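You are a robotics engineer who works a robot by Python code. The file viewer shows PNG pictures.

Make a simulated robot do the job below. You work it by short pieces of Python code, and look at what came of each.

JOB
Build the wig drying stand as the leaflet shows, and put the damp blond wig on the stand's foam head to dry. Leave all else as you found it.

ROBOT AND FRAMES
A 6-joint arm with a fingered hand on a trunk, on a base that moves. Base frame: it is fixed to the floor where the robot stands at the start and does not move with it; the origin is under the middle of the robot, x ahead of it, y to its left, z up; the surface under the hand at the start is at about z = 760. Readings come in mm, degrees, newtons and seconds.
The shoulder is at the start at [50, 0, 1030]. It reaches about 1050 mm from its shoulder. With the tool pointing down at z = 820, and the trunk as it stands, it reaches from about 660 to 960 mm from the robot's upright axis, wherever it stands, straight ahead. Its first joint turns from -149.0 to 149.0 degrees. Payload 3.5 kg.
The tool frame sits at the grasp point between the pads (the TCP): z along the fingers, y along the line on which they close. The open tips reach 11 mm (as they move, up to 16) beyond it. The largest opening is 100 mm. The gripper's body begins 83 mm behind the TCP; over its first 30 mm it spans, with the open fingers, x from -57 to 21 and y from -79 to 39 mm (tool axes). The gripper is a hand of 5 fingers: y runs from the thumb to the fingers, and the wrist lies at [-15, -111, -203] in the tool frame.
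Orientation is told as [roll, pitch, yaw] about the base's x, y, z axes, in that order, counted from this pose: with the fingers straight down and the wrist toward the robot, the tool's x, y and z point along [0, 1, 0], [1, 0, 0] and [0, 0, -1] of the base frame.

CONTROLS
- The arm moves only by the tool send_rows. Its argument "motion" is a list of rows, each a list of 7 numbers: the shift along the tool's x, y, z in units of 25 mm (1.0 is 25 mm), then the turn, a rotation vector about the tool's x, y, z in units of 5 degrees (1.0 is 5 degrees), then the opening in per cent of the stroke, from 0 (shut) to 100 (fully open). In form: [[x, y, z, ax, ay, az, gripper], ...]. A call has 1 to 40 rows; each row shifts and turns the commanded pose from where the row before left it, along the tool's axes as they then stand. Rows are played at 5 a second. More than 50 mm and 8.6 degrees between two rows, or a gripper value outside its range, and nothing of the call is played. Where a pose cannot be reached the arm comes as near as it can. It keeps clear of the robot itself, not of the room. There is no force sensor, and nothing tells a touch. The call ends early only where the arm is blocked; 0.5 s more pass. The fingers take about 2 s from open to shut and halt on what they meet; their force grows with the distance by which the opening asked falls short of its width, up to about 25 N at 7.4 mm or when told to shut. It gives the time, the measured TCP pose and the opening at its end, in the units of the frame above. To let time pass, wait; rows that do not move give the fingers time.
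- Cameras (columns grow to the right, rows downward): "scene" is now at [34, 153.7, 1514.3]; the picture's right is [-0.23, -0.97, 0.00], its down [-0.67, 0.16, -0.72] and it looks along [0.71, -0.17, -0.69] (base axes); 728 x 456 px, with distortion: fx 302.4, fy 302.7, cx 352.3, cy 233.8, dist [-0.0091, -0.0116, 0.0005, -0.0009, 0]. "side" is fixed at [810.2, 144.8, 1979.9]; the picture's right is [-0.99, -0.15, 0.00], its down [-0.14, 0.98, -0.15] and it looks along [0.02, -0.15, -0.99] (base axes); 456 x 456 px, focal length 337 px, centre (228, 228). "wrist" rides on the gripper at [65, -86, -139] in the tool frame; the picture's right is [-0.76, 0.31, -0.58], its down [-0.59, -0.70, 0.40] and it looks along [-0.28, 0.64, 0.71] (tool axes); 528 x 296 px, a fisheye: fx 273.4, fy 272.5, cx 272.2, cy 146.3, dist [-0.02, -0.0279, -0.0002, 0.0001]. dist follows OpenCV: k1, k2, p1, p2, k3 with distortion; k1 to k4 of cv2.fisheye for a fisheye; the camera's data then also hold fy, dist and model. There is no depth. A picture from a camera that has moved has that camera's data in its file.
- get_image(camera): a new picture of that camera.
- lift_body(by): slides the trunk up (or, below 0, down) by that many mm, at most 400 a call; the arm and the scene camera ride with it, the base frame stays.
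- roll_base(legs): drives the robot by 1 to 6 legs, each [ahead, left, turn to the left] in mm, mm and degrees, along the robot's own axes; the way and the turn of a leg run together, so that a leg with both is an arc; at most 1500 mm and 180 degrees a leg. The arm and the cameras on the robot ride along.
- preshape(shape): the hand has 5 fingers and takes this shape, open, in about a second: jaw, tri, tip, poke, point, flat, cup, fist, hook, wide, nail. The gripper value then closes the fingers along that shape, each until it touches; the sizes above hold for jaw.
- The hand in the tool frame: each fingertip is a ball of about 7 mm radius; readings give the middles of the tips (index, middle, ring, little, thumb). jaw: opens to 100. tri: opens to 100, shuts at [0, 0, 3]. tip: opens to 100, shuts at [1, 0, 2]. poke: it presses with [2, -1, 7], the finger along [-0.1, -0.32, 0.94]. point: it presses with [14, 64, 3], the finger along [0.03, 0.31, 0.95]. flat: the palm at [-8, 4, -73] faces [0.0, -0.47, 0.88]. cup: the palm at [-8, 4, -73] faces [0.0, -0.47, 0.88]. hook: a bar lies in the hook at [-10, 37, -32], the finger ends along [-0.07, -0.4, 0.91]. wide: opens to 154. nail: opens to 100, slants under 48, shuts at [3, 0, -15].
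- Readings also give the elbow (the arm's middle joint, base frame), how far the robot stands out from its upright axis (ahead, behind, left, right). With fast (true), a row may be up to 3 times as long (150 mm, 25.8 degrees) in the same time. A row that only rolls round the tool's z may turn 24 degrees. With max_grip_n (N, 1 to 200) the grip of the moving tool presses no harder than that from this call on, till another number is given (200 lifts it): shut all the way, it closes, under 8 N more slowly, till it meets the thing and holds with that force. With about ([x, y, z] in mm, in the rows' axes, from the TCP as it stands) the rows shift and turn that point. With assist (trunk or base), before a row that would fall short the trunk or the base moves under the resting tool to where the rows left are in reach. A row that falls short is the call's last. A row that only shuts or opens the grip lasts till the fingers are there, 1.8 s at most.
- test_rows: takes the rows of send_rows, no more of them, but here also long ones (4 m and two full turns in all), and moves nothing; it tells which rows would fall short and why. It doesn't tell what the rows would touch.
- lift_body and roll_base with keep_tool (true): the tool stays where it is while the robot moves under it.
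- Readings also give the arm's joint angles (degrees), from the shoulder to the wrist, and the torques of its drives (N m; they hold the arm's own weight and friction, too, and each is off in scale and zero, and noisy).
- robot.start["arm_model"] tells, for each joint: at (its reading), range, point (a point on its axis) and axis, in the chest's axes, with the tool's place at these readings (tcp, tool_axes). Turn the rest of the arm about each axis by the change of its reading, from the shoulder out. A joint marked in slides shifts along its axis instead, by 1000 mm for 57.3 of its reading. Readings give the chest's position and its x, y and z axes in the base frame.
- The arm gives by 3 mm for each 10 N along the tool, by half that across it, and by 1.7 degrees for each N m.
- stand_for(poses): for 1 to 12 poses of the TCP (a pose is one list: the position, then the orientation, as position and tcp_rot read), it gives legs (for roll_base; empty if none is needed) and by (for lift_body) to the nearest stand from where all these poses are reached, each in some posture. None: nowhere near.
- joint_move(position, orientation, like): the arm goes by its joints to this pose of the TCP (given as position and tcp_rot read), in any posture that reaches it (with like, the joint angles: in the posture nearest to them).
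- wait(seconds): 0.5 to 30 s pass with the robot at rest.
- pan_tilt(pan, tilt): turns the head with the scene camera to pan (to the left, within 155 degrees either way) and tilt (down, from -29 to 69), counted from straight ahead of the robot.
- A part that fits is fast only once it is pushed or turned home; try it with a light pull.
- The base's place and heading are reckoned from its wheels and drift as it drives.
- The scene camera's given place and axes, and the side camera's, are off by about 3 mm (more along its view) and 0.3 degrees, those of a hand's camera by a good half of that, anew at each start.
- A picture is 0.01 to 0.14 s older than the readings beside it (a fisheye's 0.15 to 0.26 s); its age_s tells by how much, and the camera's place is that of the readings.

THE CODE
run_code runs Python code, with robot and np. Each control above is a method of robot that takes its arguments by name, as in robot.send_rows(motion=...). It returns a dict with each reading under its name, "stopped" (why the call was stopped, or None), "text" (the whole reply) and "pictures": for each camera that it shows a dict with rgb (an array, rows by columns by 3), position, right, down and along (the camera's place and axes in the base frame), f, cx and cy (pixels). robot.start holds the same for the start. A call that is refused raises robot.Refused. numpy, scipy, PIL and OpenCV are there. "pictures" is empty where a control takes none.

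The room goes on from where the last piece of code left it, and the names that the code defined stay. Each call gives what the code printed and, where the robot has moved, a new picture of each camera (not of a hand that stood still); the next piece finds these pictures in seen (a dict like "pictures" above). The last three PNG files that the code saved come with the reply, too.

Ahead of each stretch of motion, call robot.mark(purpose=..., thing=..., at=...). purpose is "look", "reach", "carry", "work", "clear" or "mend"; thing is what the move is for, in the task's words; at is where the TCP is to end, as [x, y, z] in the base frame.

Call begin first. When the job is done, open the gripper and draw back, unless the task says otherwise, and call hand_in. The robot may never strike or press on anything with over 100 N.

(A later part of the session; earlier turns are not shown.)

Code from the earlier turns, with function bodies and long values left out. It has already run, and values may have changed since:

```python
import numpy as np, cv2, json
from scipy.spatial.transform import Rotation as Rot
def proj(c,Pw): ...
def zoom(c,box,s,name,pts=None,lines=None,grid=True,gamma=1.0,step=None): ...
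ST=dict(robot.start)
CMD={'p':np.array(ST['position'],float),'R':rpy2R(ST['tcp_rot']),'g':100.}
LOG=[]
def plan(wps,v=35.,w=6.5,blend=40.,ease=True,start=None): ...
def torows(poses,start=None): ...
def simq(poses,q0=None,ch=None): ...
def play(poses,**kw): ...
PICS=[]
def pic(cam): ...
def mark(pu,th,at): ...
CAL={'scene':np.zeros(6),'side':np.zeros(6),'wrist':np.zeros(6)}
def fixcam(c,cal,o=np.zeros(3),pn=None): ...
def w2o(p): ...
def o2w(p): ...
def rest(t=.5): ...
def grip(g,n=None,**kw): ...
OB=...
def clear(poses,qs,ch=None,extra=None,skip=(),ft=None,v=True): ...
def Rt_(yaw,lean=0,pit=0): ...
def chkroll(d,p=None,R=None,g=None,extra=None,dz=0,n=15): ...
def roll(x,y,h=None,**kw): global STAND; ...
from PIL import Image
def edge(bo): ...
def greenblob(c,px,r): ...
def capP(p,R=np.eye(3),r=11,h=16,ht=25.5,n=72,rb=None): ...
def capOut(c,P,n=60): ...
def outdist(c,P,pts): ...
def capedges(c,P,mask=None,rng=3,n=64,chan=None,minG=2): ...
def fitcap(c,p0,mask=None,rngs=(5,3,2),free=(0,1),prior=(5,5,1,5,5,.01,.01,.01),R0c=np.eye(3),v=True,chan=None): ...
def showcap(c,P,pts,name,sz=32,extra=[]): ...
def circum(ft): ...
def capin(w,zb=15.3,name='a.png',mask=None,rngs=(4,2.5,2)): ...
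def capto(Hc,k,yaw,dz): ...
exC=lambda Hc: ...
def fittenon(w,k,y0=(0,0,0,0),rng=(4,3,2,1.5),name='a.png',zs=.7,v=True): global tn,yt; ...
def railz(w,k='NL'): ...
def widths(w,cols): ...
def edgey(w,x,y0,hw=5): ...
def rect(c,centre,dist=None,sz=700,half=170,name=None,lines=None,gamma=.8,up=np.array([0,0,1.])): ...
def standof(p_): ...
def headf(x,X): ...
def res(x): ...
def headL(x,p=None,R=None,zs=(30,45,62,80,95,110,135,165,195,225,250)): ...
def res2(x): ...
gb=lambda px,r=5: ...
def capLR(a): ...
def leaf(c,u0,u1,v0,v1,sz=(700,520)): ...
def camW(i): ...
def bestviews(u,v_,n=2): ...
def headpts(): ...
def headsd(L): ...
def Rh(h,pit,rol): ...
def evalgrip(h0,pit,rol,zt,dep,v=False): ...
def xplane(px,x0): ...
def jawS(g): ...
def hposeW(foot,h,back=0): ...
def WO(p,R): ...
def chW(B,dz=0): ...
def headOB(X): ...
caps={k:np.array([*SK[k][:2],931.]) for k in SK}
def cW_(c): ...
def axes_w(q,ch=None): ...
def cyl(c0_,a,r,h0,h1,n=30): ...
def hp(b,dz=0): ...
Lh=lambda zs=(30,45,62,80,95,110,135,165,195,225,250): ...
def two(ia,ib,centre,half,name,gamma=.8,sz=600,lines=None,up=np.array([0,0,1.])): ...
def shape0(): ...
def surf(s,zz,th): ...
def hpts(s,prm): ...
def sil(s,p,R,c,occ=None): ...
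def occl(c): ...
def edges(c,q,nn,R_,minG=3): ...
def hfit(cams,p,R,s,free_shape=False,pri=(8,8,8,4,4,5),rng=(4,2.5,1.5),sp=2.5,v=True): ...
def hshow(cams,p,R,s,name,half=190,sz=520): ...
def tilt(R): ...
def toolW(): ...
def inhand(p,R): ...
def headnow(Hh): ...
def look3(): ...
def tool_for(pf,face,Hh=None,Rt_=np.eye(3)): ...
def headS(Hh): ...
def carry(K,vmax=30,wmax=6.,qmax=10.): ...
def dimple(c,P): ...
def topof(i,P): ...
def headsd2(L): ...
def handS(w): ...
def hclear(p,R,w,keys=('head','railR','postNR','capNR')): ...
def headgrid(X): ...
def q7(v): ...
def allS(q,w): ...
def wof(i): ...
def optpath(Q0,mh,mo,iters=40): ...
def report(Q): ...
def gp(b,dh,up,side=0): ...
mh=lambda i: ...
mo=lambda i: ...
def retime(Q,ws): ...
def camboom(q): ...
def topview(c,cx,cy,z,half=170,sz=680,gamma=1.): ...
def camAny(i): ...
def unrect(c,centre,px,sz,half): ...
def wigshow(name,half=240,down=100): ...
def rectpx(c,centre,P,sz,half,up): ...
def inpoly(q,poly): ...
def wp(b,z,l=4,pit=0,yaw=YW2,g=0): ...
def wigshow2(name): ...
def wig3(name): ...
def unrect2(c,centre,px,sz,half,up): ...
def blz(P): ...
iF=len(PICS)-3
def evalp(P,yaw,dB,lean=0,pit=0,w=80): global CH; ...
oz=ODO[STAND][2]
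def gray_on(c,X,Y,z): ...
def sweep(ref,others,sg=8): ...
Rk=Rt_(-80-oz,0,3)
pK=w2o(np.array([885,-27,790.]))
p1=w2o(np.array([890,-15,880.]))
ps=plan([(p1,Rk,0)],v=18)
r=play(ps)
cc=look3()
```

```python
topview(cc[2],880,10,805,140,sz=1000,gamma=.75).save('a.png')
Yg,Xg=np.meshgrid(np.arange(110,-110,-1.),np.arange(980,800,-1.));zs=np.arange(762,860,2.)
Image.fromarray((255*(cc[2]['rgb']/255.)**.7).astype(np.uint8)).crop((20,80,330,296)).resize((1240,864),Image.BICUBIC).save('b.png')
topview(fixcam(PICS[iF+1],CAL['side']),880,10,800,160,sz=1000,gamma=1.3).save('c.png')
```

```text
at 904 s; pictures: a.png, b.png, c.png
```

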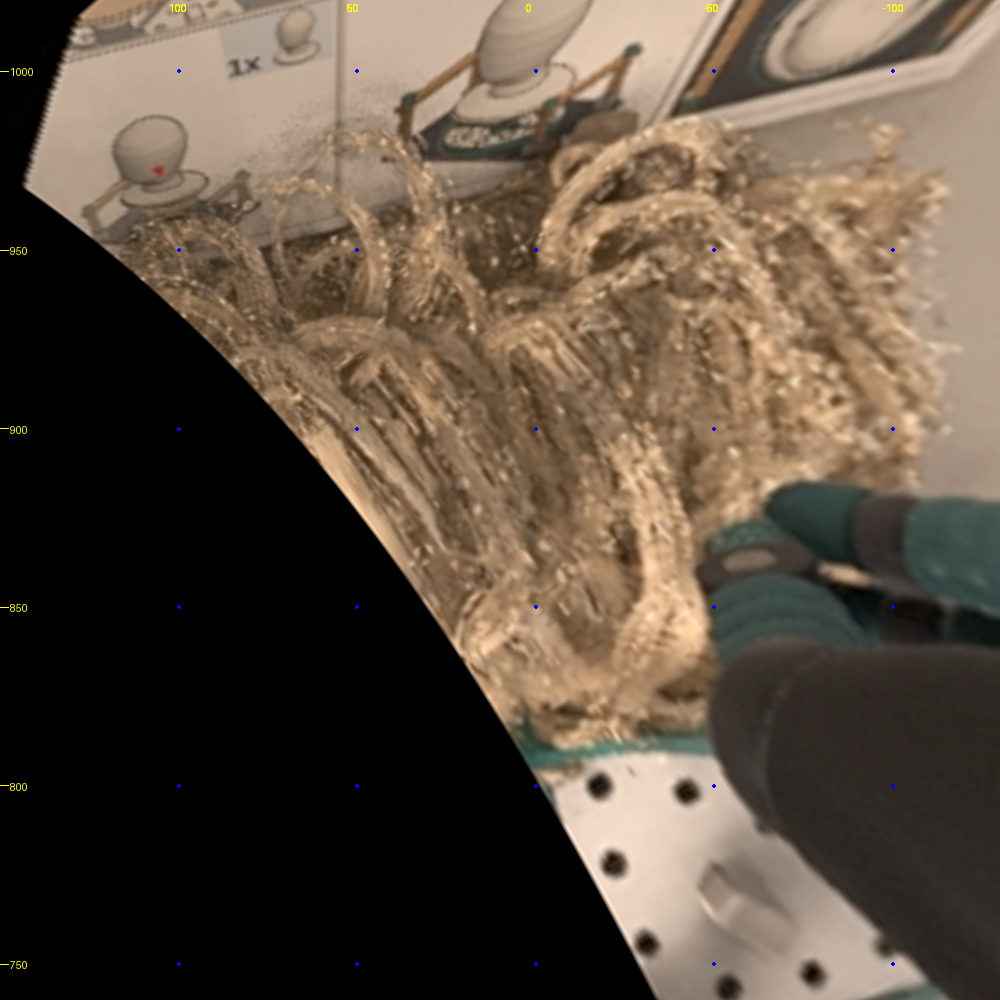

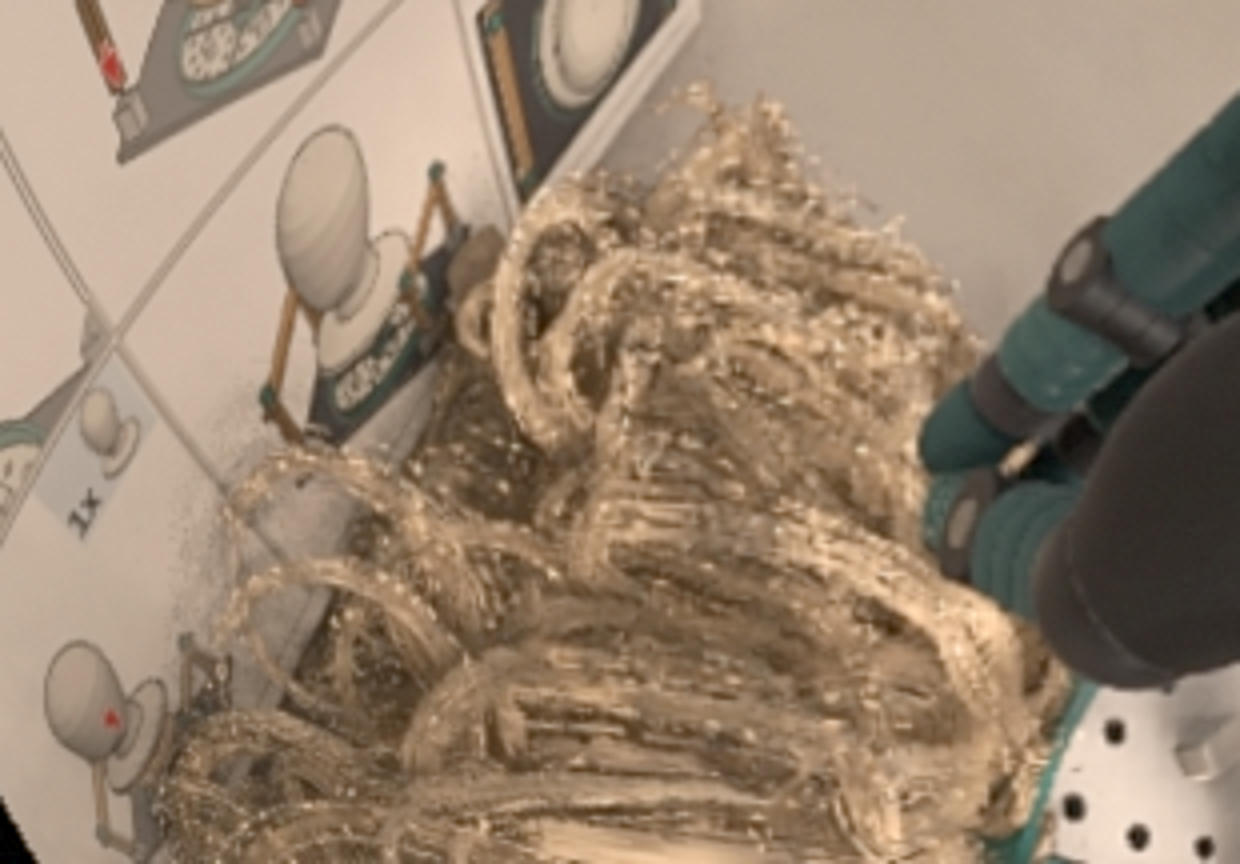

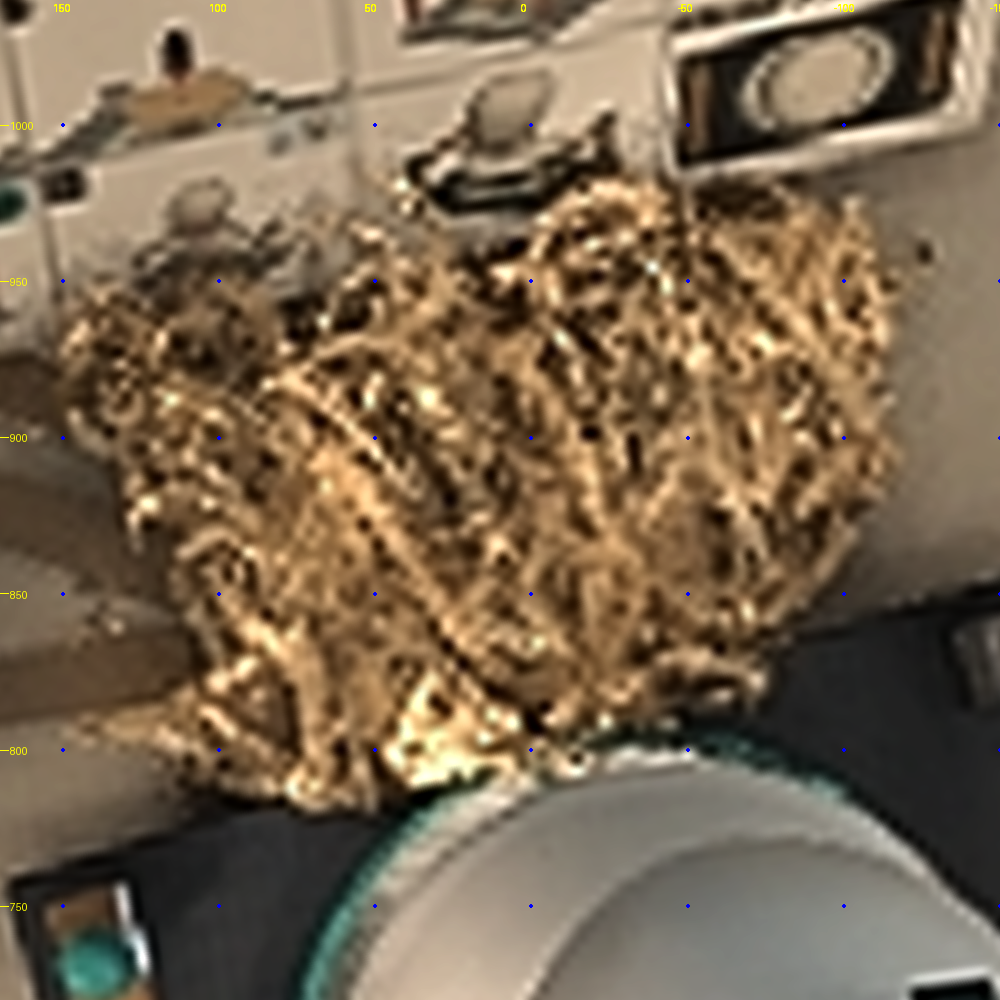

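```python
for L_ in LOG:
    t_=L_.get('time_s',0)
    if (97<t_<116 or 846<t_<876 or t_>886) and 'fingertips' in L_:print(t_,L_['position'][2],L_['gripper_width'],L_['shape'],L_['fingertips'],L_['joint torques'][1])
W=Image.new('RGB',(1584,888))
for k,i in enumerate((len(PICS)-8,len(PICS)-4,len(PICS)-1)):
    print(PICS[i]['cam'],PICS[i]['st']['time_s']);W.paste(Image.fromarray((255*(PICS[i]['rgb']/255.)**.7).astype(np.uint8)).crop((130,80,360,296)).resize((528,496),Image.BICUBIC),(528*k,0))
W.crop((0,0,1584,496)).save('a.png')
```

```text
98.9 818.3 100.1 jaw [[6.9, 55.0, -0.2], [-11.0, 56.9, 3.9], [-27.7, 58.2, 0.1], [-42.7, 52.9, -20.8], [0.0, -58.3, 3.1]] 17.17
99.6 819.8 88.7 jaw [[6.0, 49.5, 1.8], [-10.6, 48.6, 4.6], [-27.9, 49.2, -0.1], [-43.0, 49.3, -18.0], [-0.1, -51.3, 3.4]] 16.86
100.6 819.7 63.0 jaw [[6.0, 36.4, 3.9], [-10.2, 33.9, 3.8], [-26.5, 37.7, 1.1], [-43.4, 38.8, -13.7], [0.5, -40.8, 3.6]] 16.87
103.7 819.6 0.0 jaw [[7.0, 5.2, 1.8], [-11.0, 3.5, 5.2], [-27.1, 0.5, 1.4], [-43.0, 4.0, -11.9], [0.1, -18.7, 4.1]] 17.14
105.9 965.5 0.0 jaw [[6.3, 3.6, 1.1], [-11.0, 3.5, 5.2], [-27.1, 0.5, 1.4], [-43.4, 2.4, -13.0], [-0.1, -16.1, 4.7]] 17.35
114.7 823.1 0.0 jaw [[6.1, 3.2, 0.3], [-11.1, 3.3, 4.8], [-27.1, 0.5, 1.4], [-43.4, 2.4, -13.0], [-4.2, -15.8, 2.4]] 17.59
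115.7 822.9 99.9 jaw [[5.6, 55.2, 0.4], [-11.4, 57.0, 3.8], [-26.9, 57.3, 1.5], [-42.8, 53.5, -20.3], [0.8, -57.9, 2.8]] 17.77
846.9 822.8 70.9 wide [[5.9, 45.1, 2.7], [-11.0, 44.2, 4.1], [-27.2, 49.4, -0.1], [-42.9, 48.0, -17.9], [0.9, -27.9, 4.4]] 18.41
847.7 822.8 57.0 wide [[6.4, 33.7, 4.8], [-9.8, 32.3, 2.8], [-27.1, 33.9, 1.3], [-41.4, 35.8, -14.2], [1.5, -21.7, 1.7]] 18.78
849.2 822.7 20.5 wide [[5.6, 18.0, 3.0], [-10.0, 14.5, 2.6], [-27.3, 16.4, -0.1], [-42.3, 17.6, -10.2], [2.1, -7.5, -1.0]] 19.06
850.4 822.7 17.5 wide [[6.3, 17.4, 2.5], [-10.1, 14.6, 3.7], [-26.8, 12.3, 0.4], [-42.1, 14.1, -11.5], [2.4, -6.0, -0.1]] 19.05
853.4 1059.7 16.7 wide [[6.1, 16.6, 3.1], [-10.7, 13.7, 4.5], [-27.2, 11.3, -0.2], [-42.1, 14.1, -11.5], [1.6, -7.5, -0.7]] 20.57
860.6 1305.9 16.7 wide [[5.4, 16.8, 3.3], [-11.3, 12.9, 4.5], [-27.2, 11.3, -0.2], [-42.1, 14.1, -11.5], [2.2, -6.5, -0.6]] 16.86
861.4 1304.5 16.7 wide [[5.4, 16.8, 3.3], [-11.3, 12.9, 4.5], [-27.2, 11.3, -0.2], [-42.1, 14.1, -11.5], [2.2, -6.5, -0.6]] 17.59
864.7 1243.1 16.7 wide [[5.8, 16.0, 3.4], [-10.6, 14.4, 3.2], [-27.2, 11.3, -0.2], [-43.4, 12.6, -10.7], [0.3, -7.0, 0.1]] 14.35
867.7 1195.2 16.7 wide [[5.8, 16.0, 3.4], [-10.6, 14.4, 3.2], [-27.2, 11.3, -0.2], [-43.4, 12.6, -10.7], [0.3, -7.0, 0.1]] 13.52
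869.9 1260.6 15.2 wide [[5.8, 16.0, 3.4], [-11.4, 12.7, 5.0], [-27.2, 11.3, -0.2], [-43.4, 12.6, -10.7], [0.7, -7.7, 1.4]] 14.0
872.0 1205.7 13.0 wide [[5.7, 15.1, 2.6], [-11.4, 12.7, 5.0], [-26.8, 8.9, 1.5], [-42.6, 10.4, -10.9], [1.5, -7.0, 1.2]] 13.62
874.2 1174.3 13.0 wide [[6.3, 16.0, 2.9], [-11.4, 12.7, 5.0], [-26.8, 8.9, 1.5], [-42.6, 10.4, -10.9], [1.5, -7.0, 1.2]] 13.04
875.3 1174.3 69.5 wide [[6.4, 41.6, 3.5], [-10.7, 40.7, 3.7], [-27.7, 42.1, 0.2], [-42.8, 42.6, -15.0], [0.1, -41.9, 2.5]] 13.59
886.4 809.3 64.7 wide [[6.6, 39.1, 4.5], [-11.1, 39.1, 4.1], [-28.0, 39.9, 1.5], [-42.1, 38.9, -14.3], [-0.1, -40.2, 2.8]] 19.16
889.3 809.6 0.0 wide [[6.2, 5.6, 1.1], [-11.8, 1.0, 4.5], [-28.2, 0.4, 1.4], [-43.0, 5.7, -12.1], [0.3, -7.3, 4.3]] 18.83
891.3 809.6 0.0 wide [[7.6, 4.5, 0.6], [-11.0, 0.2, 4.0], [-28.2, 0.4, 1.4], [-43.3, 2.0, -12.8], [-0.5, -3.1, 3.3]] 18.89
894.9 863.9 0.0 wide [[7.6, 4.5, 0.6], [-10.6, 2.7, 2.9], [-27.5, 3.0, 0.5], [-43.3, 6.2, -11.4], [-0.6, -3.6, 1.6]] 19.15
898.0 789.6 96.1 wide [[6.0, 50.4, 2.4], [-11.6, 53.9, 5.6], [-26.9, 51.1, 1.0], [-43.3, 49.6, -18.8], [0.2, -50.8, 4.6]] 18.08
899.2 789.5 50.3 wide [[6.3, 29.2, 3.7], [-10.9, 34.6, 3.3], [-27.8, 35.2, 0.9], [-42.7, 35.7, -12.9], [0.7, -23.5, 0.9]] 18.72
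900.4 789.4 20.1 wide [[5.8, 9.1, 2.7], [-10.9, 13.9, 2.2], [-27.5, 13.3, 1.3], [-43.3, 14.8, -10.8], [2.0, -3.5, -1.9]] 18.94
901.6 789.4 0.3 wide [[5.8, 4.6, 2.0], [-10.7, 7.2, 3.4], [-28.6, 3.2, -0.1], [-43.0, 3.8, -12.0], [0.1, -8.2, 3.4]] 18.92
903.6 878.4 0.3 wide [[5.8, 4.6, 2.0], [-10.9, 2.0, 3.4], [-28.1, 3.7, 0.1], [-43.8, 6.3, -11.5], [-1.0, -2.8, 2.2]] 19.15
wrist 898.0
wrist 901.6
wrist 903.6
at 904 s; pictures: a.png
```

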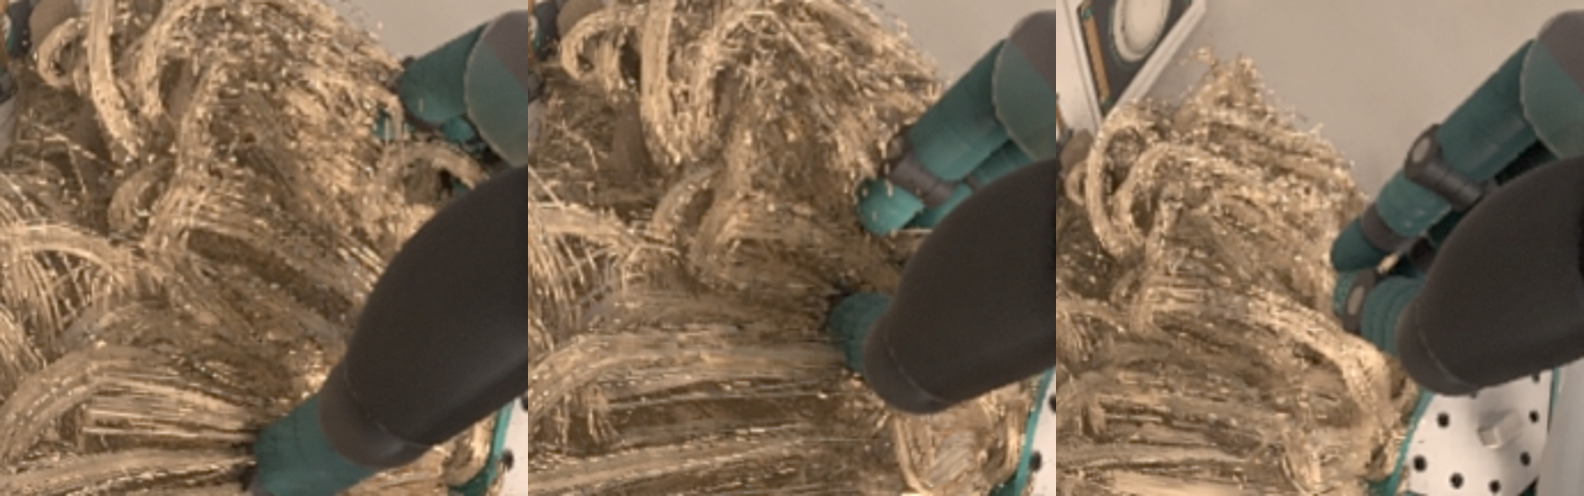

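```python
Rk=Rt_(-80-oz,0,0);pK=w2o(np.array([872,-22,777.]))
print(evalp((872,-22,777),-80,np.zeros(2),w=96))
mark('mend','wig',pK)
P0,R0_=CMD['p'].copy(),CMD['R'].copy()
ps=[(P0+(pK+[0,0,80]-P0)*a,Rot.from_matrix([R0_,Rk]).mean([1-a,a]).as_matrix(),g) for a,g in ((.1,20),(.3,40),(.5,60),(.7,63),(.85,63),(1,63))]+[(pK+[0,0,z],Rk,63) for z in (70,56,42,28,16,8,3,0)]
r=play(ps);print(r['fingertips'],r['joint torques'])
cw0=pic('wrist')
```

```text
([6, 72, 0, 15, -39, -66, 89], 34, 174, {'head': (2, 'bm'), 'postFL': (35, 'bm'), 'capFL': (22, 'bm')})
t 907.0 stop None pos [870.4  24.9 780.6] rot [0.0, 0.3, -75.7] w 97.3 | err [-1.2 -0.3  3.6] [0.3 0.1 0.3] q [5.8, 72.2, 0.0, 14.8, -38.8, -66.0, 88.0] base [79.5, 153.6, 3.4] chz 1208.3
[[6.2, 54.3, -0.2], [-11.5, 56.3, 4.0], [-27.7, 56.3, 0.9], [-43.4, 52.1, -19.7], [0.3, -57.2, 3.6]] [-0.5, 13.63, -0.93, -6.37, 0.09, 0.12, -0.16]
at 907 s; pictures: scene, wrist, side
```

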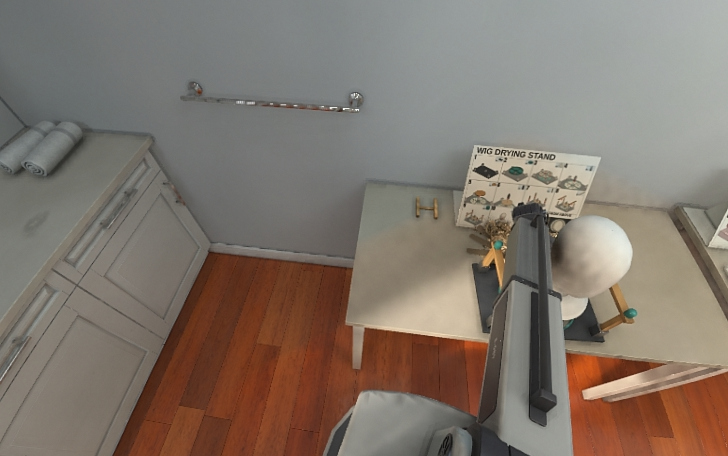

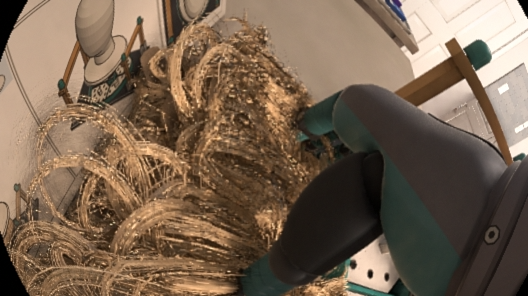

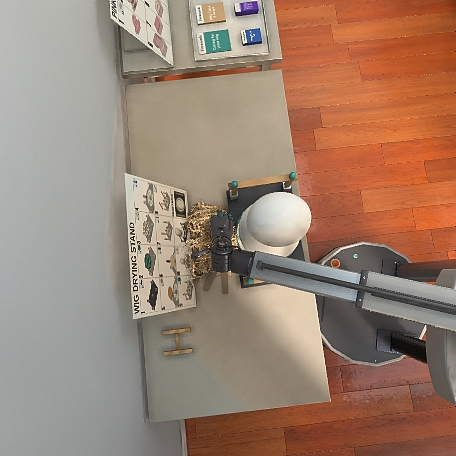

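```python
r=grip(0,14)
for i in range(2):
    r=rest(1.2);print(r['fingertips'],r['joint torques'])
cc=look3()
```

```text
t 907.6 stop None pos [871.   24.9 780.2] rot [0.1, 0.3, -75.8] w 90.4 | err [-0.6 -0.3  3.2] [ 0.3 -0.   0.2] q [5.8, 72.2, 0.0, 14.8, -38.7, -66.0, 87.9] base [79.5, 153.7, 3.4] chz 1208.3
tips [[5.6, 52.0, 0.8], [-10.9, 49.7, 4.4], [-27.9, 50.5, 0.3], [-43.6, 47.1, -18.2], [-0.1, -51.7, 3.3]]
t 908.9 stop None pos [871.2  26.  780.8] rot [0.1, 0.3, -75.8] w 82.5 | err [-0.4  0.8  3.8] [ 0.3 -0.   0.2] q [5.8, 72.2, 0.0, 14.8, -38.7, -66.0, 87.9] base [79.5, 153.6, 3.4] chz 1208.3
[[6.4, 57.4, -0.8], [-11.1, 36.2, 3.7], [-27.8, 31.1, -0.1], [-42.8, 36.7, -13.8], [-0.1, -51.3, 3.1]] [0.26, 13.48, -0.89, -6.12, -0.25, 0.01, -0.08]
t 910.1 stop None pos [871.3  25.9 780.8] rot [0.1, 0.3, -75.8] w 73.8 | err [-0.3  0.7  3.8] [ 0.3 -0.   0.2] q [5.8, 72.2, 0.0, 14.8, -38.7, -66.0, 87.9] base [79.5, 153.6, 3.4] chz 1208.3
[[6.4, 59.2, -0.3], [-10.7, 19.2, 5.0], [-28.4, 11.4, 1.3], [-42.6, 21.0, -11.3], [0.0, -50.8, 2.5]] [-0.03, 13.3, -0.82, -6.18, -0.16, 0.04, -0.11]
at 910 s; pictures: scene, wrist, side
```

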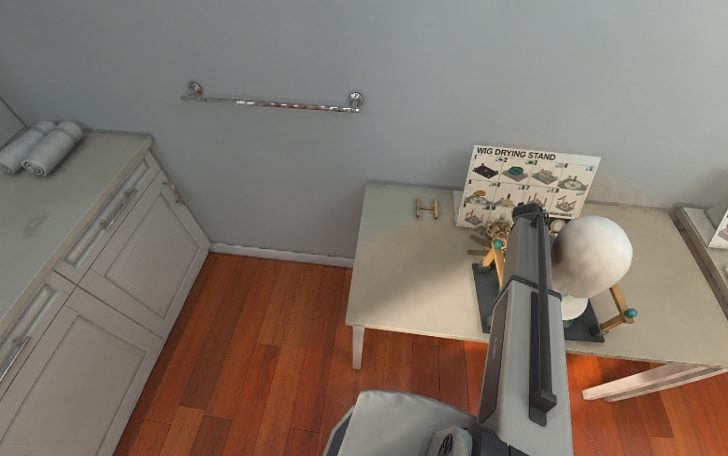

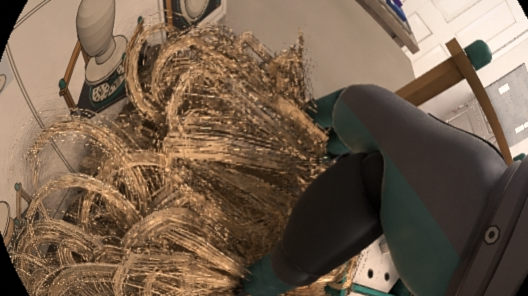

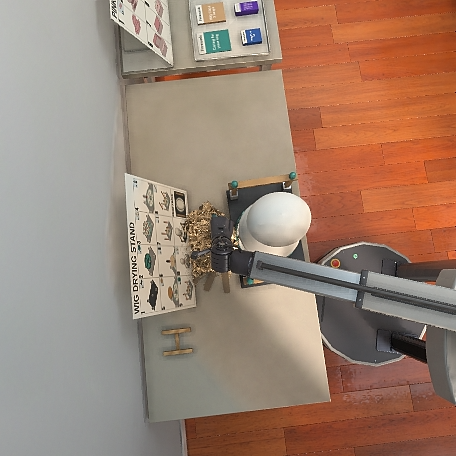

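```python
r=play([(CMD['p']+[0,0,z],CMD['R'],0) for z in (2,3.5)]);print(r['fingertips'],r['joint torques'])
for i in range(2):
    r=rest(1.2);print(r['fingertips'],r['joint torques'])
cc=look3()
```

```text
t 912.1 stop None pos [871.7  24.9 781.8] rot [-0.1, -0.1, -75.9] w 28.3 | err [ 0.1 -0.3  1.3] [-0.1  0.1  0.1] q [5.7, 72.3, 0.0, 14.7, -39.2, -66.1, 88.1] base [79.6, 153.6, 3.4] chz 1208.2
[[6.4, 30.5, 5.5], [-10.1, -0.8, 3.4], [-26.9, 10.6, 0.2], [-43.4, 12.1, -11.3], [1.4, -18.7, 1.5]] [-0.4, 16.29, -0.92, -7.28, -0.37, 0.04, 0.01]
t 913.3 stop None pos [871.7  25.1 781.8] rot [-0.1, -0.2, -75.9] w 11.3 | err [ 0.1 -0.1  1.3] [-0.2  0.   0.1] q [5.7, 72.3, 0.0, 14.7, -39.4, -66.1, 88.2] base [79.5, 153.6, 3.4] chz 1208.2
[[5.4, 23.0, 3.7], [-11.2, 1.1, 5.0], [-27.1, 1.6, 1.5], [-43.1, 2.3, -13.3], [2.1, -13.9, 0.9]] [0.18, 16.15, -0.88, -7.49, -0.32, 0.13, -0.02]
t 914.5 stop None pos [871.7  25.2 781.8] rot [-0.1, -0.2, -75.8] w 11.3 | err [0.1 0.  1.3] [-0.2  0.   0.2] q [5.7, 72.3, 0.0, 14.7, -39.4, -66.1, 88.2] base [79.5, 153.6, 3.4] chz 1208.2
[[5.6, 20.6, 3.0], [-11.2, 2.1, 5.1], [-28.6, -0.5, 1.2], [-43.1, 2.3, -13.3], [1.7, -12.7, 1.3]] [0.37, 16.11, -0.8, -7.31, -0.36, 0.09, -0.01]
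at 914 s; pictures: scene, wrist, side
```

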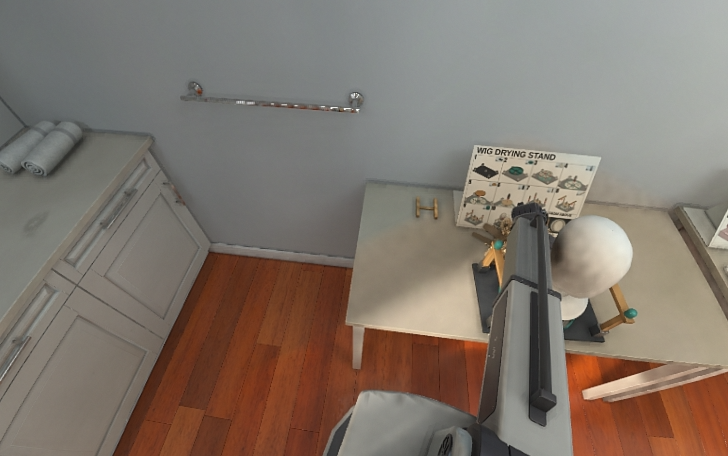

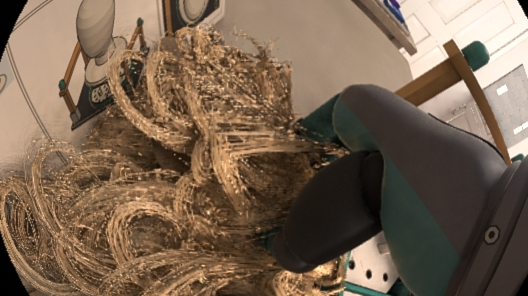

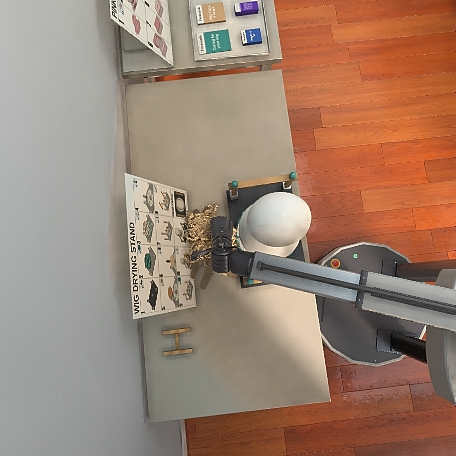

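```python
p1=w2o(np.array([885,0,1100.]));mark('mend','wig',p1)
ps=plan([(w2o(np.array([880,-15,860.])),Rk,0),(p1,Rk,0)],v=22,blend=30);qs,e=simq(ps);print(e.max())
r=play(ps);print(r['fingertips'],r['joint torques'])
cc=look3();wigshow('a.png',down=110)
```

```text
6.028365314127467e-11
t 918.2 stop None pos [ 882.5   47.5 1098.3] rot [-0.1, -0.2, -75.9] w 11.0 | err [-0.5 -0.5 -1.7] [-0.2  0.   0.1] q [3.8, 97.4, 0.0, 13.8, -35.9, -87.3, 74.0] base [79.5, 153.6, 3.4] chz 1207.9
[[6.4, 19.1, 2.8], [-11.3, 2.2, 6.4], [-27.1, -0.2, 1.6], [-43.1, 2.3, -13.3], [3.2, -10.4, 0.5]] [0.23, 19.81, -0.86, 2.48, -0.93, 0.35, -0.02]
at 918 s; pictures: scene, wrist, side, a.png
```

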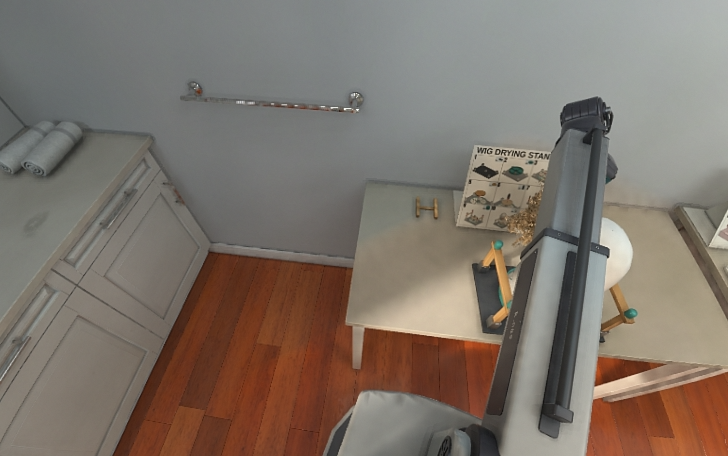

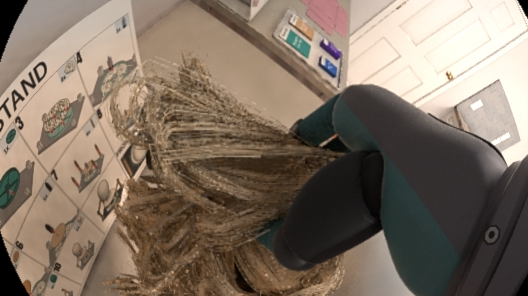

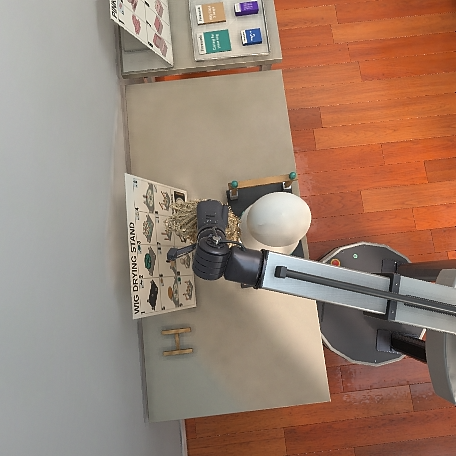

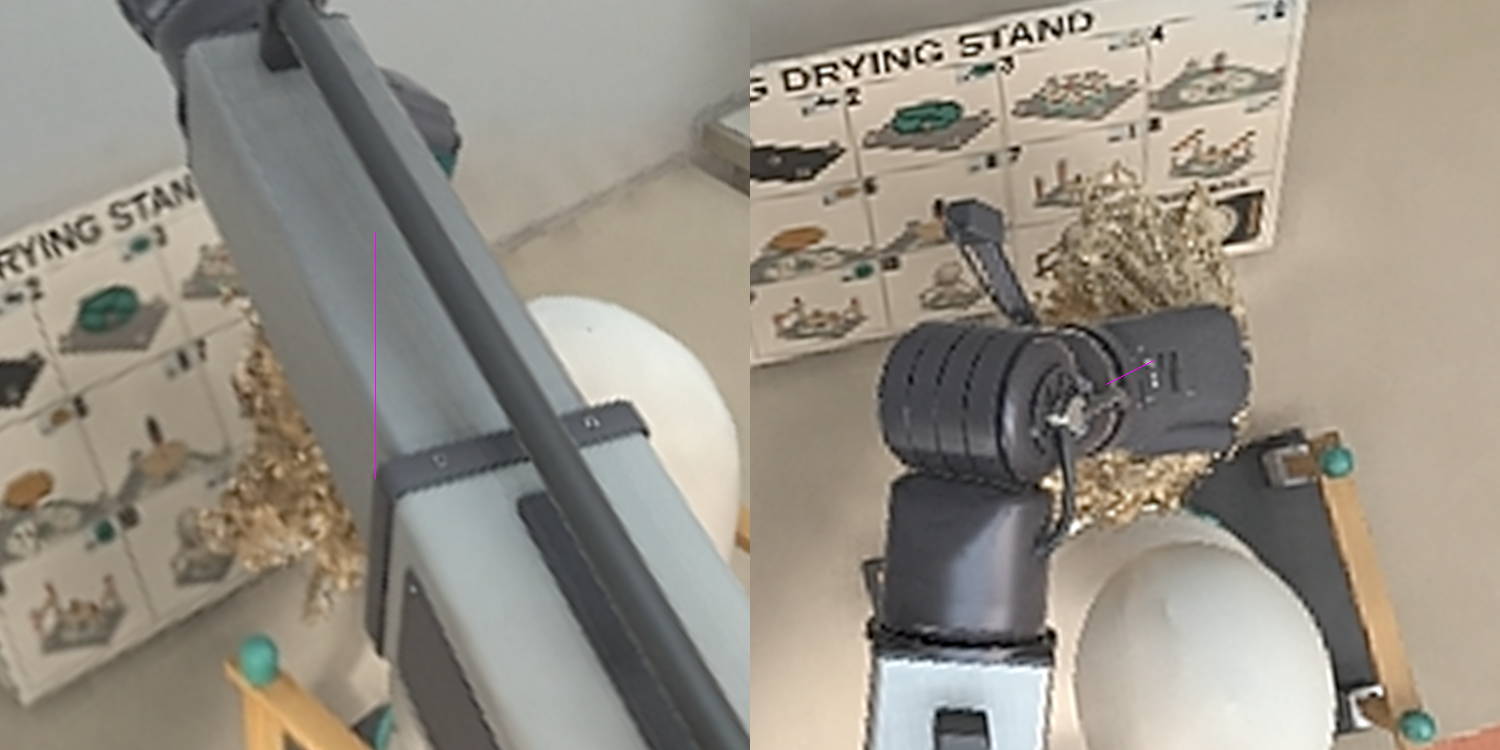

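```python
OB['wig']=lambda X:np.full(len(X),999.)
W_=lambda P,yaw,lean=0,pit=0,g=0:(w2o(np.array(P,float)),Rt_(yaw-oz,lean,pit),g)
for nme,P,yaw,lean in (('look',(790,390,1080),106,0),('look',(790,390,1080),106,-10),('down',(655,350,850),106,0),('down',(655,350,820),106,-15),('down',(655,350,820),106,0),('over',(790,-10,1300),106,0),('over',(790,-10,1300),106,-15),('over',(790,-10,1300),106,-25),('over',(690,-35,1270),106,-15),('on',(675,-40,1150),106,-15),('on',(675,-40,1150),106,0)):print(nme,P,lean,evalp(P,yaw,np.zeros(2),lean=lean))
ps=plan([W_((868,190,1140),-15),W_((815,350,1120),60),W_((785,388,1070),104)],v=35,w=8,blend=70);qs,e=simq(ps);print(len(ps),e.max(),qs[::3].round().astype(int).tolist(),[camboom(q) for q in qs[::3]])
hair=np.array([(0,0,z,r_) for z,r_ in ((60,110),(150,80),(240,60))],float)
clear([(p,R,20) for p,R,g in ps],qs,extra=hair)
t=robot.test_rows(motion=torows(ps));print(t['text'][:300])
```

```text
look (790, 390, 1080) 0 ([-11, 96, 0, 13, 37, -98, -91], 17, 58, {})
look (790, 390, 1080) -10 ([-11, 96, 0, 11, 38, -91, -97], 24, 71, {})
down (655, 350, 850) 0 ([-9, 75, 0, 6, 37, -82, -105], 33, 85, {})
down (655, 350, 820) -15 ([-9, 70, 0, 4, 42, -68, -119], 32, 108, {})
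down (655, 350, 820) 0 ([-9, 72, 0, 7, 37, -80, -107], 34, 89, {})
over (790, -10, 1300) 0 ([21, 112, 0, 18, 38, -129, -107], -14, 42, {})
over (790, -10, 1300) -15 ([24, 112, 0, 16, 43, -120, -115], -5, 56, {})
over (790, -10, 1300) -25 ([25, 113, 0, 15, 48, -115, -120], 0, 67, {})
over (690, -35, 1270) -15 ([29, 113, 0, 11, 43, -124, -119], -9, 59, {})
on (675, -40, 1150) -15 ([30, 103, 0, 9, 39, -118, -128], -3, 73, {'head': (12, 't1')})
on (675, -40, 1150) 0 ([27, 102, 0, 11, 32, -125, -120], -10, 59, {'head': (10, 'm1')})
25 5.114789778298941e-11 [[3, 98, 0, 13, -35, -86, 72], [0, 100, 0, 11, -30, -78, 55], [-3, 101, 0, 9, -21, -70, 35], [-5, 102, 0, 8, -8, -66, 13], [-5, 102, 0, 8, 7, -65, -12], [-6, 101, 0, 8, 21, -70, -35], [-8, 100, 0, 10, 30, -78, -56], [-9, 97, 0, 11, 36, -88, -76], [-11, 95, 0, 13, 37, -96, -90]] [163, 161, 153, 141, 125, 106, 86, 68, 59]
clear {'table': (9, 24, 39), 'tray': (43, 0, 40), 'capFL': (44, 6, 37), 'head': (-1, 0, 38)}
would fall short: row 22, 23, 24, 25 (row 22: the arm would meet the robot's body; short by 6.0 mm and 4.0 degrees; no clear posture reaches the last pose from here; it does with the base 0.0 mm ahead and 300.0 to the left; it does with the tool turned by [13.0, -7.0, 0.0] degrees about the base axe
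at 922 s; pictures: scene, wrist, side
```

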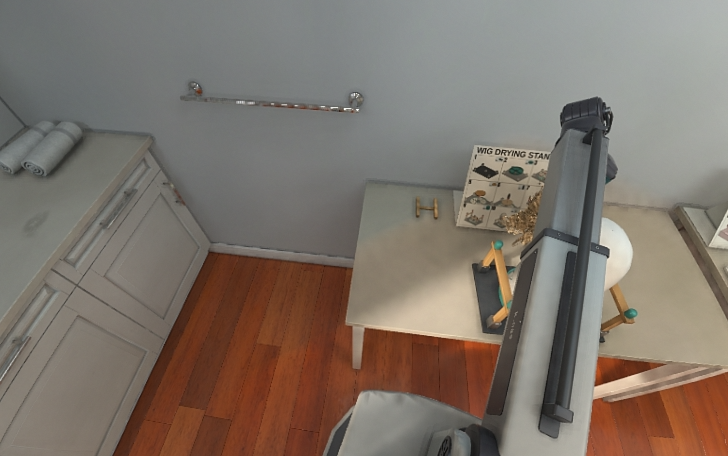

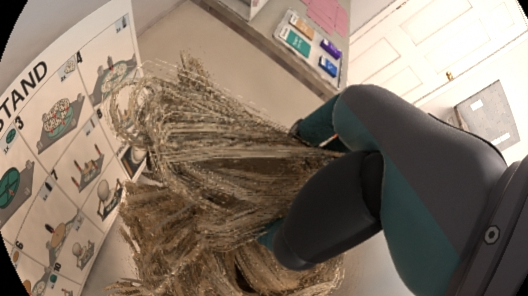

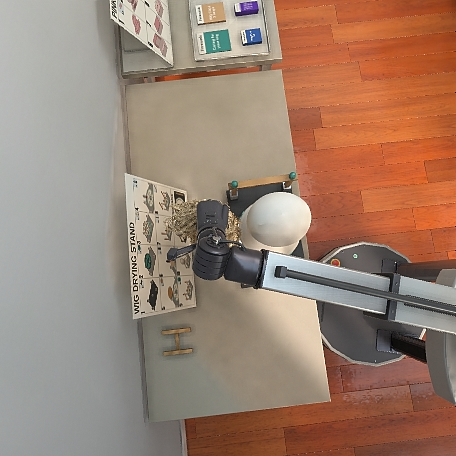

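```python
bxy=np.array(ST['robot x, y, heading'][:2]);print(o2w(np.r_[bxy,0]))
def ev2(P,yaw,Bw,lean=0,pit=0):
    dB=w2o(np.r_[Bw,0])[:2]-bxy;q,m,cb,cl=evalp(P,yaw,dB,lean,pit);return (q[0],q[3],q[4],q[5],q[6]),cb,cl
for Bw in ((160,-450),(200,-550),(150,-600),(250,-650)):
    Bw=np.array(Bw,float);print(Bw,'edge',round(edge(w2o(np.r_[Bw,0])[:2])))
    for yaw,lean in ((106,0),(106,-12),(96,-8)):
        print('  ',yaw,lean,[ev2(P,yaw,Bw,lean) for P in ((800,-6,1310),(700,-35,1290),(670,-43,1155))])
    print('   table',[ev2(P,yaw,Bw) for P,yaw in (((850,-380,820),85),((850,-380,1100),80),((980,-340,1000),80))])
```

```text
[ 90.8 161.6   0. ]
[ 160. -450.] edge 481
   106 0 [((-29, 17, 37, -101, -67), 52, {}), ((-31, 12, 36, -101, -64), 53, {}), ((-32, 7, 35, -92, -69), 64, {'head': (15, 'm1')})]
   106 -12 [((-30, 15, 33, -93, -73), 63, {}), ((-32, 10, 32, -93, -70), 62, {}), ((-33, 5, 32, -83, -75), 75, {'head': (17, 'm1')})]
   96 -8 [((-30, 15, 30, -91, -62), 69, {}), ((-32, 9, 29, -91, -59), 69, {}), ((-33, 5, 29, -81, -64), 80, {'head': (14, 'm1')})]
   table [((3, 11, 38, -76, -99), 89, {}), ((3, 9, 37, -93, -80), 62, {}), ((0, 16, 37, -84, -82), 75, {})]
[ 200. -550.] edge 467
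   106 0 [((-37, 19, 34, -96, -61), 62, {}), ((-40, 13, 34, -96, -57), 65, {}), ((-42, 9, 33, -87, -62), 74, {'head': (15, 'm1')})]
   106 -12 [((-38, 16, 30, -88, -66), 71, {}), ((-42, 11, 28, -88, -63), 72, {}), ((-43, 7, 28, -78, -67), 84, {'head': (17, 'm1')})]
   96 -8 [((-39, 16, 27, -86, -56), 77, {}), ((-42, 11, 25, -86, -52), 79, {}), ((-44, 7, 25, -76, -55), 89, {'head': (14, 'm1')})]
   table [((-6, 9, 39, -70, -92), 94, {}), ((-6, 7, 35, -88, -72), 70, {}), ((-8, 15, 36, -79, -76), 81, {})]
[ 150. -600.] edge 528
   106 0 [((-38, 22, 34, -94, -61), 64, {}), ((-41, 17, 33, -94, -58), 67, {}), ((-42, 13, 33, -85, -62), 76, {'head': (15, 'm1')})]
   106 -12 [((-39, 20, 30, -86, -67), 73, {}), ((-42, 15, 28, -86, -64), 75, {}), ((-44, 11, 28, -76, -67), 85, {'head': (17, 'm1')})]
   96 -8 [((-39, 20, 26, -84, -56), 80, {}), ((-43, 15, 25, -84, -52), 81, {}), ((-44, 11, 25, -75, -56), 91, {'head': (14, 'm1')})]
   table [((-10, 12, 39, -69, -88), 94, {}), ((-10, 10, 35, -85, -69), 74, {}), ((-11, 18, 35, -77, -73), 83, {})]
[ 250. -650.] edge 444
   106 0 [((-45, 20, 32, -91, -55), 72, {}), ((-50, 15, 30, -90, -51), 76, {}), ((-51, 11, 30, -81, -54), 84, {'head': (15, 'm1')})]
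   106 -12 [((-47, 18, 26, -83, -60), 79, {}), ((-52, 13, 24, -83, -55), 82, {}), ((-53, 9, 24, -73, -58), 92, {'head': (17, 'm1')})]
   96 -8 [((-47, 18, 23, -82, -49), 86, {}), ((-52, 13, 20, -82, -44), 89, {}), ((-54, 9, 20, -72, -46), 98, {'head': (15, 'm1')})]
   table [((-17, 7, 39, -63, -84), 100, {}), ((-17, 6, 33, -82, -63), 79, {}), ((-17, 13, 34, -74, -69), 88, {})]
at 922 s; pictures: none, as the robot has not moved
```

```python
ps=plan([W_((895,-10,1250),10)],v=30,w=7);qs,e=simq(ps);print(len(ps),e.max(),qs[-1].round())
t=robot.test_rows(motion=torows(ps));print(t['text'][:60])
B2=np.array([235,-635.]);dB=w2o(np.r_[B2,0])[:2]-bxy;print(dB)
chkroll(dB*.42,ps[-1][0],ps[-1][1],20,extra=hair)
Pm=o2w(ps[-1][0]+np.r_[dB*.42,0]);print(Pm,[ev2(Pm,10,o2w(np.r_[bxy+dB*a,0])[:2]) for a in (.42,.7,1)])
mark('mend','wig',w2o(np.array([830,-400,860.])))
r=play(ps);print(r['fingertips'])
r=roll(*(bxy+dB*.42));print(r['fingertips'])
cc=look3();wigshow('a.png',down=110)
```

```text
15 6.587515313703073e-13 [ 17. 110.   0.  14.  17. -77. -26.]
every row is in reach
fingertips at the last pose, as now be
[ 199.6 -784.6]
roll clear {'postFR': (54, np.float64(0.43), 40), 'railR': (56, np.float64(0.36), 40), 'capFR': (42, np.float64(0.36), 40), 'head': (35, np.float64(0.0), 39)}
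[ 955.6 -344.6 1250. ] [((17, 14, 17, -77, -27), 106, {}), ((-2, 10, 5, -75, -8), 121, {}), ((-25, 11, -9, -76, 14), 137, {})]
t 928.1 stop None pos [ 893.3   39.8 1249.6] rot [0.0, 0.0, 14.0] w 11.0 | err [-0.4  1.1 -0.4] [ 0.  0. -0.] q [17.0, 109.7, 0.0, 13.9, 16.6, -76.5, -26.5] base [79.5, 153.6, 3.4] chz 1207.9
[[6.4, 19.1, 2.8], [-11.1, 1.3, 4.9], [-27.1, -0.2, 1.6], [-43.1, 2.3, -13.3], [7.2, -6.9, -0.7]]
t 930.4 stop None pos [ 977.2 -293.3 1250.2] rot [0.1, 0.0, 14.4] w 11.0 | err [0. 0. 0.] [0. 0. 0.] q [17.0, 109.7, 0.0, 13.9, 16.6, -76.5, -26.4] base [161.6, -185.5, 4.2] chz 1209.3
cmd [ 977.4 -292.6 1249.6] [ 0.2  0.  14.4] shift [ 0.2  0.7 -0.6] meas-cmd [-0.2 -0.7  0.6] [-0.1 -0.   0. ]
[[6.4, 19.1, 2.8], [-11.6, -0.3, 5.6], [-27.1, -0.2, 1.6], [-43.1, 2.3, -13.3], [7.2, -6.9, -0.7]]
at 931 s; pictures: scene, wrist, side, a.png
```

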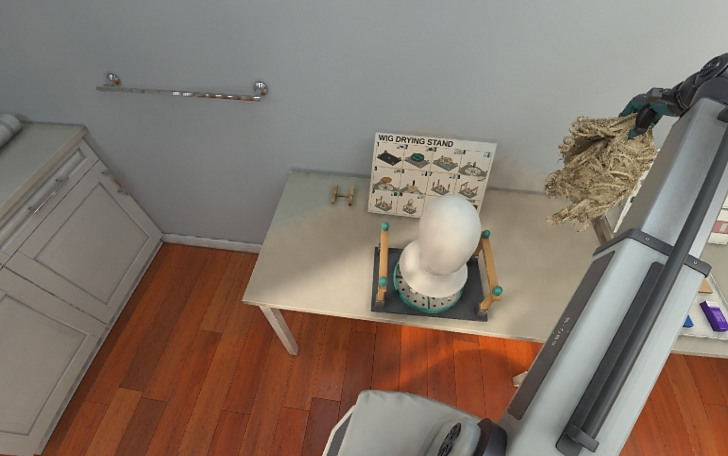

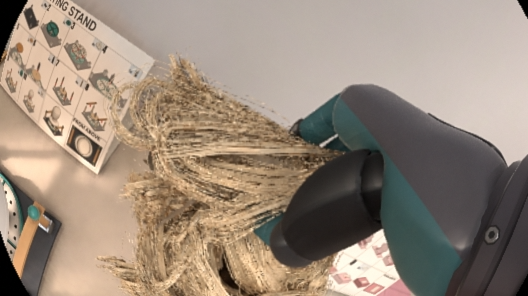

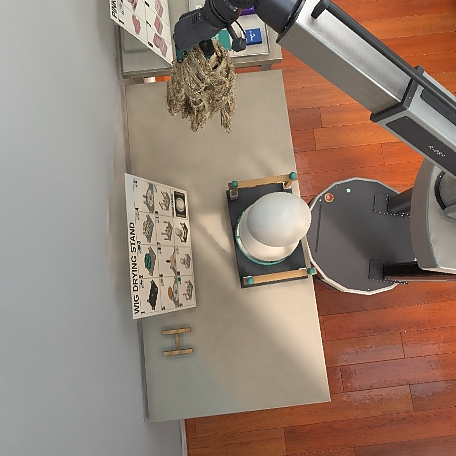

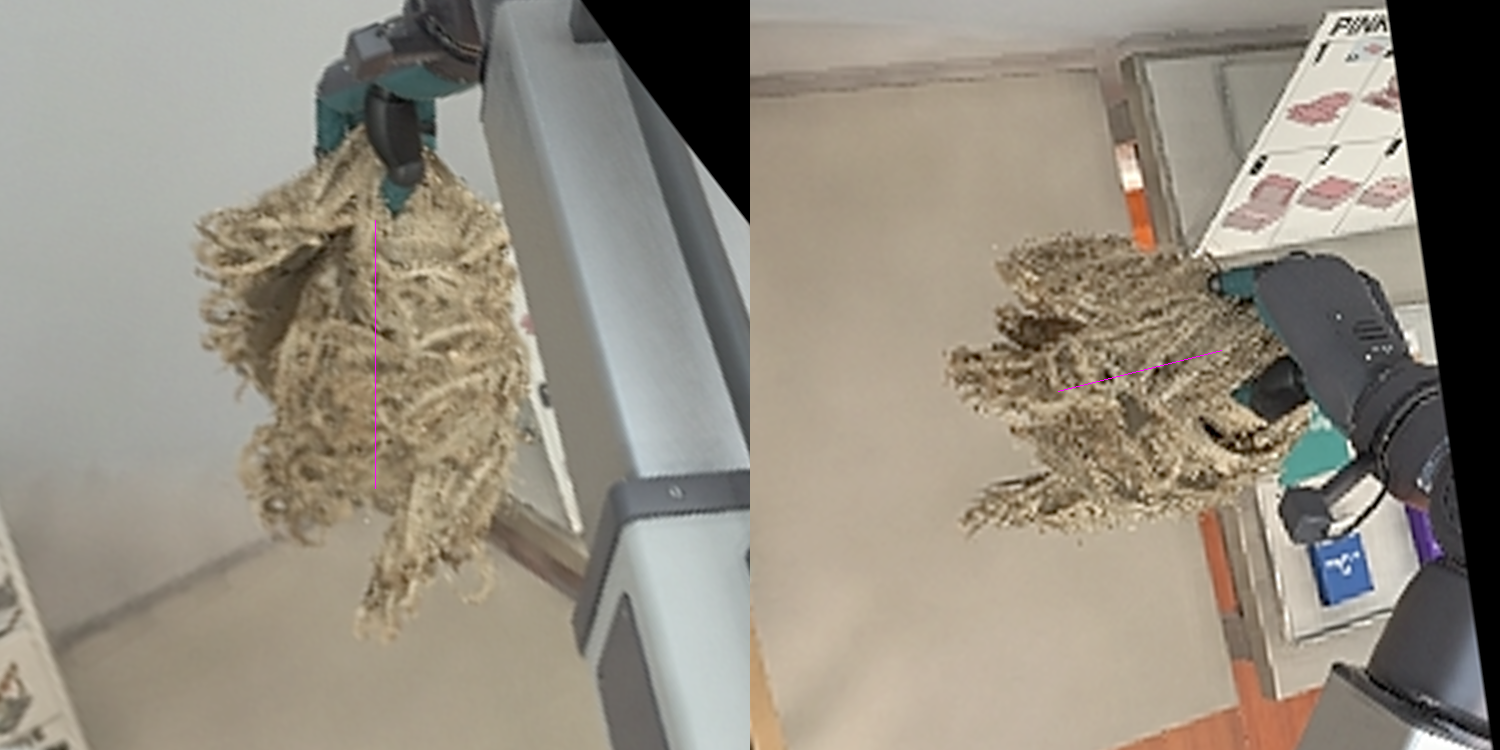

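```python
cc1=cc;pt1=toolW()[0]
rect(cc[0],pt1-[0,0,110],sz=1000,half=200,name='a.png',gamma=.8)
tgt=bxy+dB
r=roll(tgt[0],tgt[1],keep_tool=True);print(r['fingertips'],r['text'][:300])
c=pic('scene');cs=pic('side');cw=pic('wrist');cW=cW_(c)
for k,P in caps.items():print(k,proj(cW,[P])[0].round(1))
zoom(cW,(230,120,480,300),4,'b.png',pts=list(caps.values()))
```

```text
t 943.8 stop None pos [ 970.7 -286.3 1247.2] rot [0.1, 0.0, 14.8] w 11.0 | err [0. 0. 0.] [0. 0. 0.] q [-24.2, 111.4, 0.0, 10.6, -8.5, -75.3, 13.4] base [274.1, -633.8, 4.3] chz 1208.7
cmd [ 971.1 -287.7 1249. ] [-0.  -0.1 14.8] shift [ 0.4 -1.4  1.8] meas-cmd [-0.4  1.4 -1.8] [ 0.1  0.1 -0. ]
[[6.4, 19.1, 2.8], [-11.6, -0.3, 5.6], [-27.1, -0.2, 1.6], [-43.1, 2.3, -13.3], [7.2, -6.9, -0.7]] time_s: 943.8
position: [970.7, -286.3, 1247.2]
tcp_rot: [0.1, 0.0, 14.8]
gripper_width: 11.0
shape: wide
fingertips: [[6.4, 19.1, 2.8], [-11.6, -0.3, 5.6], [-27.1, -0.2, 1.6], [-43.1, 2.3, -13.3], [7.2, -6.9, -0.7]]
joint angles: [-24.2, 111.4, 0.0, 10.6, -8.5, -75.3, 13.4]
joint torques: [0.96, 18
FL [249. 201.]
FR [341.8 208.3]
NL [229.7 249.1]
NR [334.  258.1]
at 944 s; pictures: scene, wrist, side, a.png, b.png
```

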